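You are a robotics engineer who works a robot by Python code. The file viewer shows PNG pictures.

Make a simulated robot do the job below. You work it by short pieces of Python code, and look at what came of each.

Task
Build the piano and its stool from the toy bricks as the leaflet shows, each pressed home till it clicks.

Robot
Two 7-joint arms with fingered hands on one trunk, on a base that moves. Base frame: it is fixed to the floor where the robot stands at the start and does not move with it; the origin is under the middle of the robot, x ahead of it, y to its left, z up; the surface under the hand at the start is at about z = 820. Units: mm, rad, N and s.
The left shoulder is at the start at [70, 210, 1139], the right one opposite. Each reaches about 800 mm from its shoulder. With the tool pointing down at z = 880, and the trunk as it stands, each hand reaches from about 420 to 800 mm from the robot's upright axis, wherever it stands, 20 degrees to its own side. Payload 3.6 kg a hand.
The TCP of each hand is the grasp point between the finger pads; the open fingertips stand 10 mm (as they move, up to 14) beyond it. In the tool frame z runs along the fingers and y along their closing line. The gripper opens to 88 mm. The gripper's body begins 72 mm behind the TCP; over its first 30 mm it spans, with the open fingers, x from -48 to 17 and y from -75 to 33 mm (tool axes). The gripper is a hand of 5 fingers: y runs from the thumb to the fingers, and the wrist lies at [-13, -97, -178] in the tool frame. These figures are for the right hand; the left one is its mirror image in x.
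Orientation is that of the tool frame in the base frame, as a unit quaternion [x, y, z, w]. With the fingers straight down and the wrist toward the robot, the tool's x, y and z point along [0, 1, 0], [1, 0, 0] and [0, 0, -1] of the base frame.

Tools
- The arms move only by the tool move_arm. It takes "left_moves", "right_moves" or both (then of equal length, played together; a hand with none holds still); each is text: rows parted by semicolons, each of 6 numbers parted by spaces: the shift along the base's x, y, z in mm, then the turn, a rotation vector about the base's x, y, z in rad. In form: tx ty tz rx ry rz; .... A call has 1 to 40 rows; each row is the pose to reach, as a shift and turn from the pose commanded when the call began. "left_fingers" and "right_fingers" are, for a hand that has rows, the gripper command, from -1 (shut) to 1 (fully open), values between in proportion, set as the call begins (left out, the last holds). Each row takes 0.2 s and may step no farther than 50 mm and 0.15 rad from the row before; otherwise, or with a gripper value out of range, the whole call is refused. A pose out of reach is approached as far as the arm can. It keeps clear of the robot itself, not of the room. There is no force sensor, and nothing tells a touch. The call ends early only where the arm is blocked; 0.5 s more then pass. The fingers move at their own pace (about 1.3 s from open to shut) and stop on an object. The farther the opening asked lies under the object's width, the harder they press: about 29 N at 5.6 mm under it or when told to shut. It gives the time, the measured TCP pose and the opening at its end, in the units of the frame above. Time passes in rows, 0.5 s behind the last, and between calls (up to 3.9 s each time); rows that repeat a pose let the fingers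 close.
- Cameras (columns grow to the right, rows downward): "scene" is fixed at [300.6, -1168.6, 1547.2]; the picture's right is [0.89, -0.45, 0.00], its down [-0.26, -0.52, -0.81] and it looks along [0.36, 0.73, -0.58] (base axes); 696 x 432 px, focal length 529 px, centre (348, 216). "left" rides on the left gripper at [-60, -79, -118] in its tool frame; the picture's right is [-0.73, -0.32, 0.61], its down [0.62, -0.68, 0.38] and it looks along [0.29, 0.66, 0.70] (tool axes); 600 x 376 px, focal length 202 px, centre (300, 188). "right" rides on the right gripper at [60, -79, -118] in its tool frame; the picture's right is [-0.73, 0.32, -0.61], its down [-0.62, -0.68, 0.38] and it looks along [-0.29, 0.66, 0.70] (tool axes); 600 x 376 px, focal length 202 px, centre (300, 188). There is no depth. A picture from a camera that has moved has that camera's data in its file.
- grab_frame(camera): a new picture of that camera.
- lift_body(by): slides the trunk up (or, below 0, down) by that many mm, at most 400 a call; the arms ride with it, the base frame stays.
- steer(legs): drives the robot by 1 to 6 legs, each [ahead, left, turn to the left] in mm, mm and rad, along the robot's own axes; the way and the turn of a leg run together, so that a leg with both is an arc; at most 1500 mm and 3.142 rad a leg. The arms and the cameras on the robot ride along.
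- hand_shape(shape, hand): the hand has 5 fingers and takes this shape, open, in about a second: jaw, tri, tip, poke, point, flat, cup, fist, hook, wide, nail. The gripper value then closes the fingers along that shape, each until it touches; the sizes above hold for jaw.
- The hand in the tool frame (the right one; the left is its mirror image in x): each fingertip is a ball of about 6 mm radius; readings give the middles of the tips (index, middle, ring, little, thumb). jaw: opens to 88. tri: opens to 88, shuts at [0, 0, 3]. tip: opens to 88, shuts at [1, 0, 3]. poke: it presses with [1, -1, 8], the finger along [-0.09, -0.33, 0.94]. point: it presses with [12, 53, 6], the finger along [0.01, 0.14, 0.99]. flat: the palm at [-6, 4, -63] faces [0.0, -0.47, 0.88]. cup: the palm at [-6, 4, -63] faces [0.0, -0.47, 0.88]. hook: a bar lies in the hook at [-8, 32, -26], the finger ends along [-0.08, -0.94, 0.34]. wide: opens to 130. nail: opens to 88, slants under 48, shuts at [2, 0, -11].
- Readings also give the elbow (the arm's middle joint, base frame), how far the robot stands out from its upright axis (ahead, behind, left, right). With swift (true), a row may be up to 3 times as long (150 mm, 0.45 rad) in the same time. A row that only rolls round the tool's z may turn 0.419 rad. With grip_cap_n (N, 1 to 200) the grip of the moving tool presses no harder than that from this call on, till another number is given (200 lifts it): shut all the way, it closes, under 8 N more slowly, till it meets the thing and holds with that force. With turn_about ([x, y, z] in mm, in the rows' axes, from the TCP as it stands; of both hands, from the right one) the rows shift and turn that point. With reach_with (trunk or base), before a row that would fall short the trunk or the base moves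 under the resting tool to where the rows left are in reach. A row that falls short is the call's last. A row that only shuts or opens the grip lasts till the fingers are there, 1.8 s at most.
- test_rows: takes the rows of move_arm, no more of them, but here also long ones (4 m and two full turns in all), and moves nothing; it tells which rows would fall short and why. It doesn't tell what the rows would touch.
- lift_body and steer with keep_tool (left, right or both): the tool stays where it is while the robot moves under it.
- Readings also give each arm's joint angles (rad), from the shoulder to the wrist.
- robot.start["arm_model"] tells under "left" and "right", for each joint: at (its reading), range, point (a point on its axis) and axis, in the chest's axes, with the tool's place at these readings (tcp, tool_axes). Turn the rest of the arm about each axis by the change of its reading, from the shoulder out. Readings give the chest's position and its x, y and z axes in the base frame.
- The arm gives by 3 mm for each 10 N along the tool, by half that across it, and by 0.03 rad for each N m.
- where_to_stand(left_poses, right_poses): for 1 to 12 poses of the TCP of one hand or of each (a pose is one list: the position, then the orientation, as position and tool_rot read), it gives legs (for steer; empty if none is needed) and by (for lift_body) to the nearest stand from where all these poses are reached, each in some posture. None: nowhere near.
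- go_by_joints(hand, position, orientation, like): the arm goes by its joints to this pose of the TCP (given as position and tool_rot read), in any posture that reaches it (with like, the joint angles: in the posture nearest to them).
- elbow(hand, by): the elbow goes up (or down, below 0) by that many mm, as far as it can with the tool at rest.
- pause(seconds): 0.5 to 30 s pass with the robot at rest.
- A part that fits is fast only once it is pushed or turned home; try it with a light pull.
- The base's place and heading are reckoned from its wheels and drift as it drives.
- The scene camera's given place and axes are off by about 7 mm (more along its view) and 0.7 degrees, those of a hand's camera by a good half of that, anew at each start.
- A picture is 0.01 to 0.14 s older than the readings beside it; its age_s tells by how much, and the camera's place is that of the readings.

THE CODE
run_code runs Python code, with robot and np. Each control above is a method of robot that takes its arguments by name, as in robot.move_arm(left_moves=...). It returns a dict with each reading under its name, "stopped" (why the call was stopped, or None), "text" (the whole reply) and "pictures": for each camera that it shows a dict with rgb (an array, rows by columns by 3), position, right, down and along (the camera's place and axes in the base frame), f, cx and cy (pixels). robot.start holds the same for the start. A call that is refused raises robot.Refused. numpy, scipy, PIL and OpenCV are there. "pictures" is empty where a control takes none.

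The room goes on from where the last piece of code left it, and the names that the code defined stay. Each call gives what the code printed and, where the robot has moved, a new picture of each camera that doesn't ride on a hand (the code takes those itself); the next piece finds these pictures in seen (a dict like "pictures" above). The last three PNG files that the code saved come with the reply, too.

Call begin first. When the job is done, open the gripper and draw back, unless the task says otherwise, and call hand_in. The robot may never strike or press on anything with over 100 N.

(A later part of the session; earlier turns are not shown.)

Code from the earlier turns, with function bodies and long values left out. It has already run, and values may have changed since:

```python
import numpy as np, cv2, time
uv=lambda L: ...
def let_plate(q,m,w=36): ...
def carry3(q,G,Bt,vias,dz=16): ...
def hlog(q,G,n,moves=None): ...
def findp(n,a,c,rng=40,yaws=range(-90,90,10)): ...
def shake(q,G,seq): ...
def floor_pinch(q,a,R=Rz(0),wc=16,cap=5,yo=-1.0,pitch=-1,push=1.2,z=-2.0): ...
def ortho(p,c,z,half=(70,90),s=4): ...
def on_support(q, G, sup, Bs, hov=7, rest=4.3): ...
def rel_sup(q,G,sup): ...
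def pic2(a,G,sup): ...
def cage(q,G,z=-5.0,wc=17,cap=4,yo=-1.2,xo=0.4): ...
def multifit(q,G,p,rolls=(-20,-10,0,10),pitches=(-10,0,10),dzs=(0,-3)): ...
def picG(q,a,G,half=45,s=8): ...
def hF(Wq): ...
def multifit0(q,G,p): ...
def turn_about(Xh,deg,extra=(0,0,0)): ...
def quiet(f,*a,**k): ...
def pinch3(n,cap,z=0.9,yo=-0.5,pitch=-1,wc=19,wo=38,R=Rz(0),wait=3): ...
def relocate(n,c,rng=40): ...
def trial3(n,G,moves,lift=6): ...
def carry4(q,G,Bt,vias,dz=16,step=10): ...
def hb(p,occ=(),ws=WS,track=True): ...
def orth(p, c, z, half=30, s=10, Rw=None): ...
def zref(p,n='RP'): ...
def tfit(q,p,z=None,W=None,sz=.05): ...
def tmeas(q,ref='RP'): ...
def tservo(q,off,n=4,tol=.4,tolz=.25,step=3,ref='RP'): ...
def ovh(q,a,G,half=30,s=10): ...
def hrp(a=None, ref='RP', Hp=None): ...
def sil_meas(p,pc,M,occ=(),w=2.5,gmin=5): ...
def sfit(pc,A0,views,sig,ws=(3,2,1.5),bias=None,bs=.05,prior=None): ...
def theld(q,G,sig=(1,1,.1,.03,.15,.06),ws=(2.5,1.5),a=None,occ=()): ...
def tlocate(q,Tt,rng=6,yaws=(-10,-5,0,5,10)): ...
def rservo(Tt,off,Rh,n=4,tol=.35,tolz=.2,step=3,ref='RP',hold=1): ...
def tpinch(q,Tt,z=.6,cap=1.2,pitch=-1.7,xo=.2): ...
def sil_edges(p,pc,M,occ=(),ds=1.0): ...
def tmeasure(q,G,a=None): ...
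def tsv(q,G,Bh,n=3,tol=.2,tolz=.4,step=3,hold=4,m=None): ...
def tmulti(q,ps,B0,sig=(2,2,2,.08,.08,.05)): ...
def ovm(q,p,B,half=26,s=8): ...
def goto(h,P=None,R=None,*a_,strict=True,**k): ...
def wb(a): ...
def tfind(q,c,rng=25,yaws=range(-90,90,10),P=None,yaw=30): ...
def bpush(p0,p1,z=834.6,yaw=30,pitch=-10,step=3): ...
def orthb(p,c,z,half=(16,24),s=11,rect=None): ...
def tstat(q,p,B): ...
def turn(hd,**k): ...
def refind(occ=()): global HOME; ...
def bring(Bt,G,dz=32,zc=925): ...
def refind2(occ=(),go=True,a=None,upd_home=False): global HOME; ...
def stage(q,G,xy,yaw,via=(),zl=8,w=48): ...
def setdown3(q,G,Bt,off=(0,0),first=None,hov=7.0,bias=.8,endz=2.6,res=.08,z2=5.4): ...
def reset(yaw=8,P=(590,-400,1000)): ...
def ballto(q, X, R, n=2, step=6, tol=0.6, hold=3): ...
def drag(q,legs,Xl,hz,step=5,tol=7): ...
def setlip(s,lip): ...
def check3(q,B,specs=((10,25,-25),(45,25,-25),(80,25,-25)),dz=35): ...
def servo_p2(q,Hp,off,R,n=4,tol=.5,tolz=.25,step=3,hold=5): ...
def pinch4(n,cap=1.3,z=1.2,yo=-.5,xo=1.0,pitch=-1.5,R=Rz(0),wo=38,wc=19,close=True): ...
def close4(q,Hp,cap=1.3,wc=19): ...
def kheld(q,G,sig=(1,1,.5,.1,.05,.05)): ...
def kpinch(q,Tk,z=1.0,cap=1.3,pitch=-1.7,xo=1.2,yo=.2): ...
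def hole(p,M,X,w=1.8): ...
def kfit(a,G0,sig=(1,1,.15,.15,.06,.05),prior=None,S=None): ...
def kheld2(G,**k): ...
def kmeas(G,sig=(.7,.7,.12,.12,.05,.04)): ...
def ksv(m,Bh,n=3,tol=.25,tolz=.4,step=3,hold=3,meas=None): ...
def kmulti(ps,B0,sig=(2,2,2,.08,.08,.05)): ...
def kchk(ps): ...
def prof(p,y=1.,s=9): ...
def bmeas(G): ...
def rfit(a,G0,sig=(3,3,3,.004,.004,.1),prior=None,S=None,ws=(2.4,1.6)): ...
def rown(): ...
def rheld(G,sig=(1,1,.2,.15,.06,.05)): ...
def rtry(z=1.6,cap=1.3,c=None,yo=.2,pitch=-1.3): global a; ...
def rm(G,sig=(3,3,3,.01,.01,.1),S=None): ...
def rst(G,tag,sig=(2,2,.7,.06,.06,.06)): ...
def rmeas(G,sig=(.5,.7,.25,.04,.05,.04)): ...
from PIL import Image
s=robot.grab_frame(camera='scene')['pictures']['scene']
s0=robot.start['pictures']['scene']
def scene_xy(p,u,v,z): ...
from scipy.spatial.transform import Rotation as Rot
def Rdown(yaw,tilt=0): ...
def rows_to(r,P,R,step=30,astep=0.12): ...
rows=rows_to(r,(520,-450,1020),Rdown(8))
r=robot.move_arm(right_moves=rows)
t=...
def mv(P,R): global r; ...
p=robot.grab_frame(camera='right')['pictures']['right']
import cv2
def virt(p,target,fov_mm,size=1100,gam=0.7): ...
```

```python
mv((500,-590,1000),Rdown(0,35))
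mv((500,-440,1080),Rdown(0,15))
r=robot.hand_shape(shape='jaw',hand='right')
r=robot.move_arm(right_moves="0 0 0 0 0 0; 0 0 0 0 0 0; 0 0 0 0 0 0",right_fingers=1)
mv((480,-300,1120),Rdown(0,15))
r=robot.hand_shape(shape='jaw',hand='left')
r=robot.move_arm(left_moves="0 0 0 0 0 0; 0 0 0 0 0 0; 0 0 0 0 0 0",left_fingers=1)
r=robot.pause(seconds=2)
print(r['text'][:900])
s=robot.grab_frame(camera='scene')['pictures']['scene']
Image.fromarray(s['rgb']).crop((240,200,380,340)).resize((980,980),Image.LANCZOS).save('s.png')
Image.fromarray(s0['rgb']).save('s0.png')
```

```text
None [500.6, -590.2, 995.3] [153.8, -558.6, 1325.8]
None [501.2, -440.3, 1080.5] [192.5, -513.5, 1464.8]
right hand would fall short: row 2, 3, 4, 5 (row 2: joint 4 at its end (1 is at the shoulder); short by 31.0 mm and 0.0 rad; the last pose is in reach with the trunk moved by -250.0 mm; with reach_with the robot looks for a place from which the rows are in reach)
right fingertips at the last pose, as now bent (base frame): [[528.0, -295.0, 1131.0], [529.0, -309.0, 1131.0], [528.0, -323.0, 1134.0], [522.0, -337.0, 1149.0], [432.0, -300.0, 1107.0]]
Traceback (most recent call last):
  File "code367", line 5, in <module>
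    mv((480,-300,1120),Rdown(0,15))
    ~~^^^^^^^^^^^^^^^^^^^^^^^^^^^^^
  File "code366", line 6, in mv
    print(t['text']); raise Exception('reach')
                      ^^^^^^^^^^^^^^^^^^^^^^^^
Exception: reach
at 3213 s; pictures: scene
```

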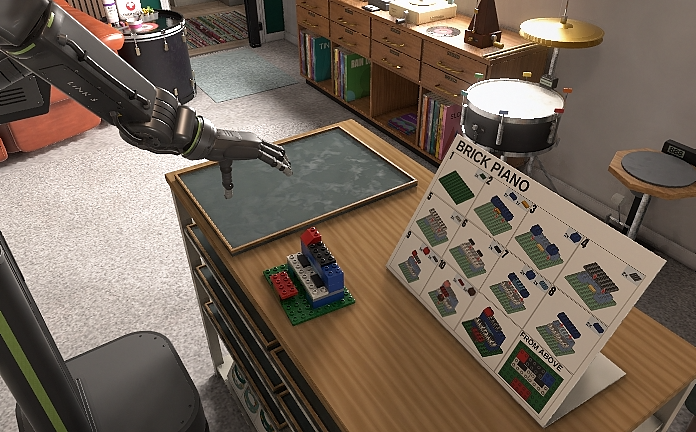

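```python
r=robot.lift_body(by=60)
r=robot.hand_shape(shape='jaw',hand='left')
r=robot.move_arm(left_moves="0 0 0 0 0 0; 0 0 0 0 0 0; 0 0 0 0 0 0",left_fingers=1)
r=robot.pause(seconds=2)
print(r['text'][:900])
s=robot.grab_frame(camera='scene')['pictures']['scene']
Image.fromarray(s['rgb']).crop((240,200,380,340)).resize((980,980),Image.LANCZOS).save('s.png')
Image.fromarray(s0['rgb']).save('s0.png')
```

```text
clock: 3218.7
left_position: [558.6, 298.2, 1311.2]
left_tool_rot: [0.65, 0.76, -0.002, 0.001]
left_grip_width: 86.4
left_shape: jaw
left_fingertips: [[-5.1, 50.1, 2.1], [8.3, 50.0, 2.7], [22.7, 50.1, 0.3], [36.0, 48.1, -16.0], [0.3, -50.2, 0.8]]
left_joint angles: [2.384, 1.154, -2.084, 1.991, 1.48, -1.22, 0.85]
left_elbow: [208.5, 444.1, 1449.2]
right_position: [499.7, -441.2, 1141.6]
right_tool_rot: [0.701, 0.701, 0.094, 0.092]
right_grip_width: 84.2
right_shape: jaw
right_fingertips: [[5.7, 48.8, 1.3], [-8.8, 50.0, 3.0], [-22.6, 49.9, 0.6], [-36.9, 47.6, -15.6], [0.5, -49.9, 1.3]]
right_joint angles: [0.321, 2.258, -1.122, 2.428, 2.683, 0.433, -0.752]
right_elbow: [191.0, -511.9, 1523.7]
trunk travel left (down, up): [-888.0, 52.0]
robot x, y, heading: [99.6, -55.3, 0.146]
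stands out: [570.0, 267.0, 553.0, 533.0]
chest position: [100.0, -57.1, 1351.7]
chest axes: [[0.9898, 0.1424, -0
at 3219 s; pictures: scene, s.png, s0.png
```

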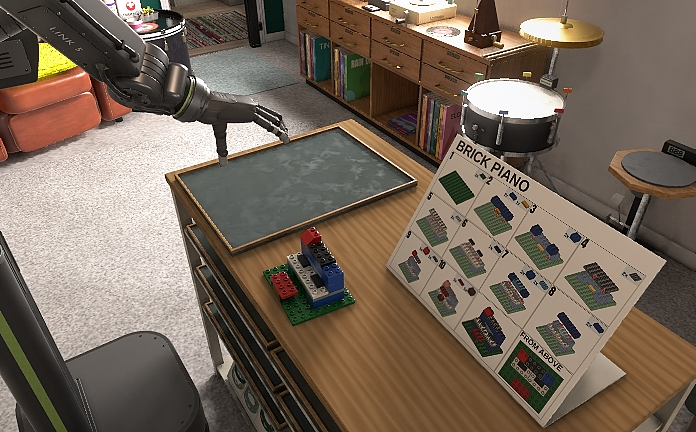

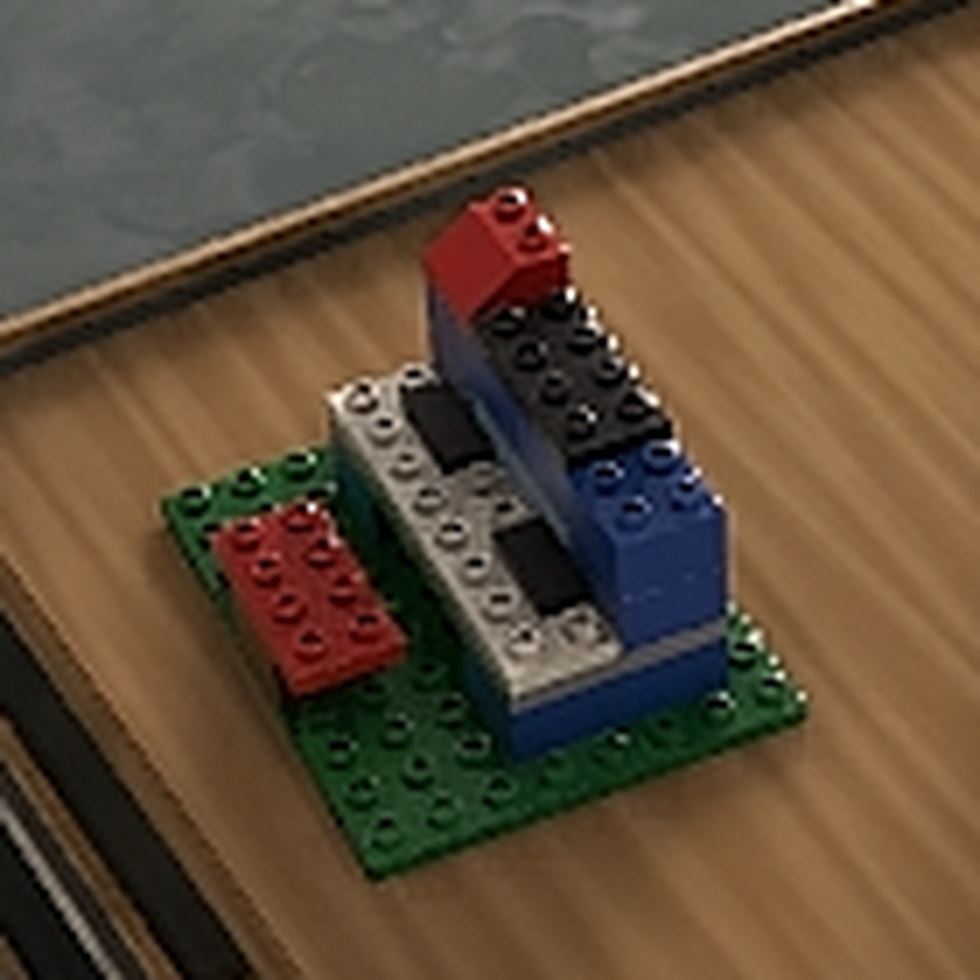

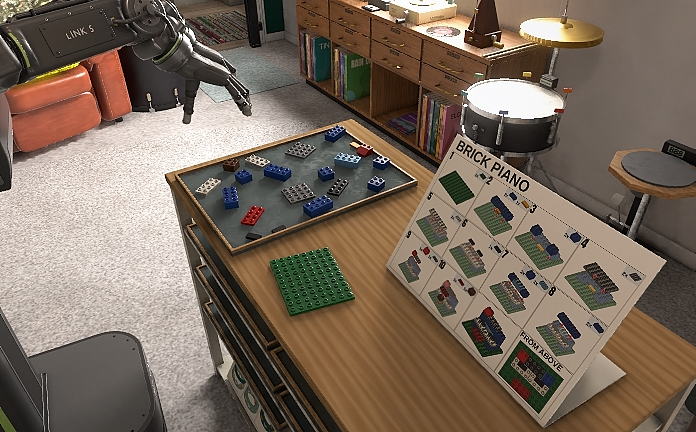

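Request:
hand_in()

```text
Handed in.
```

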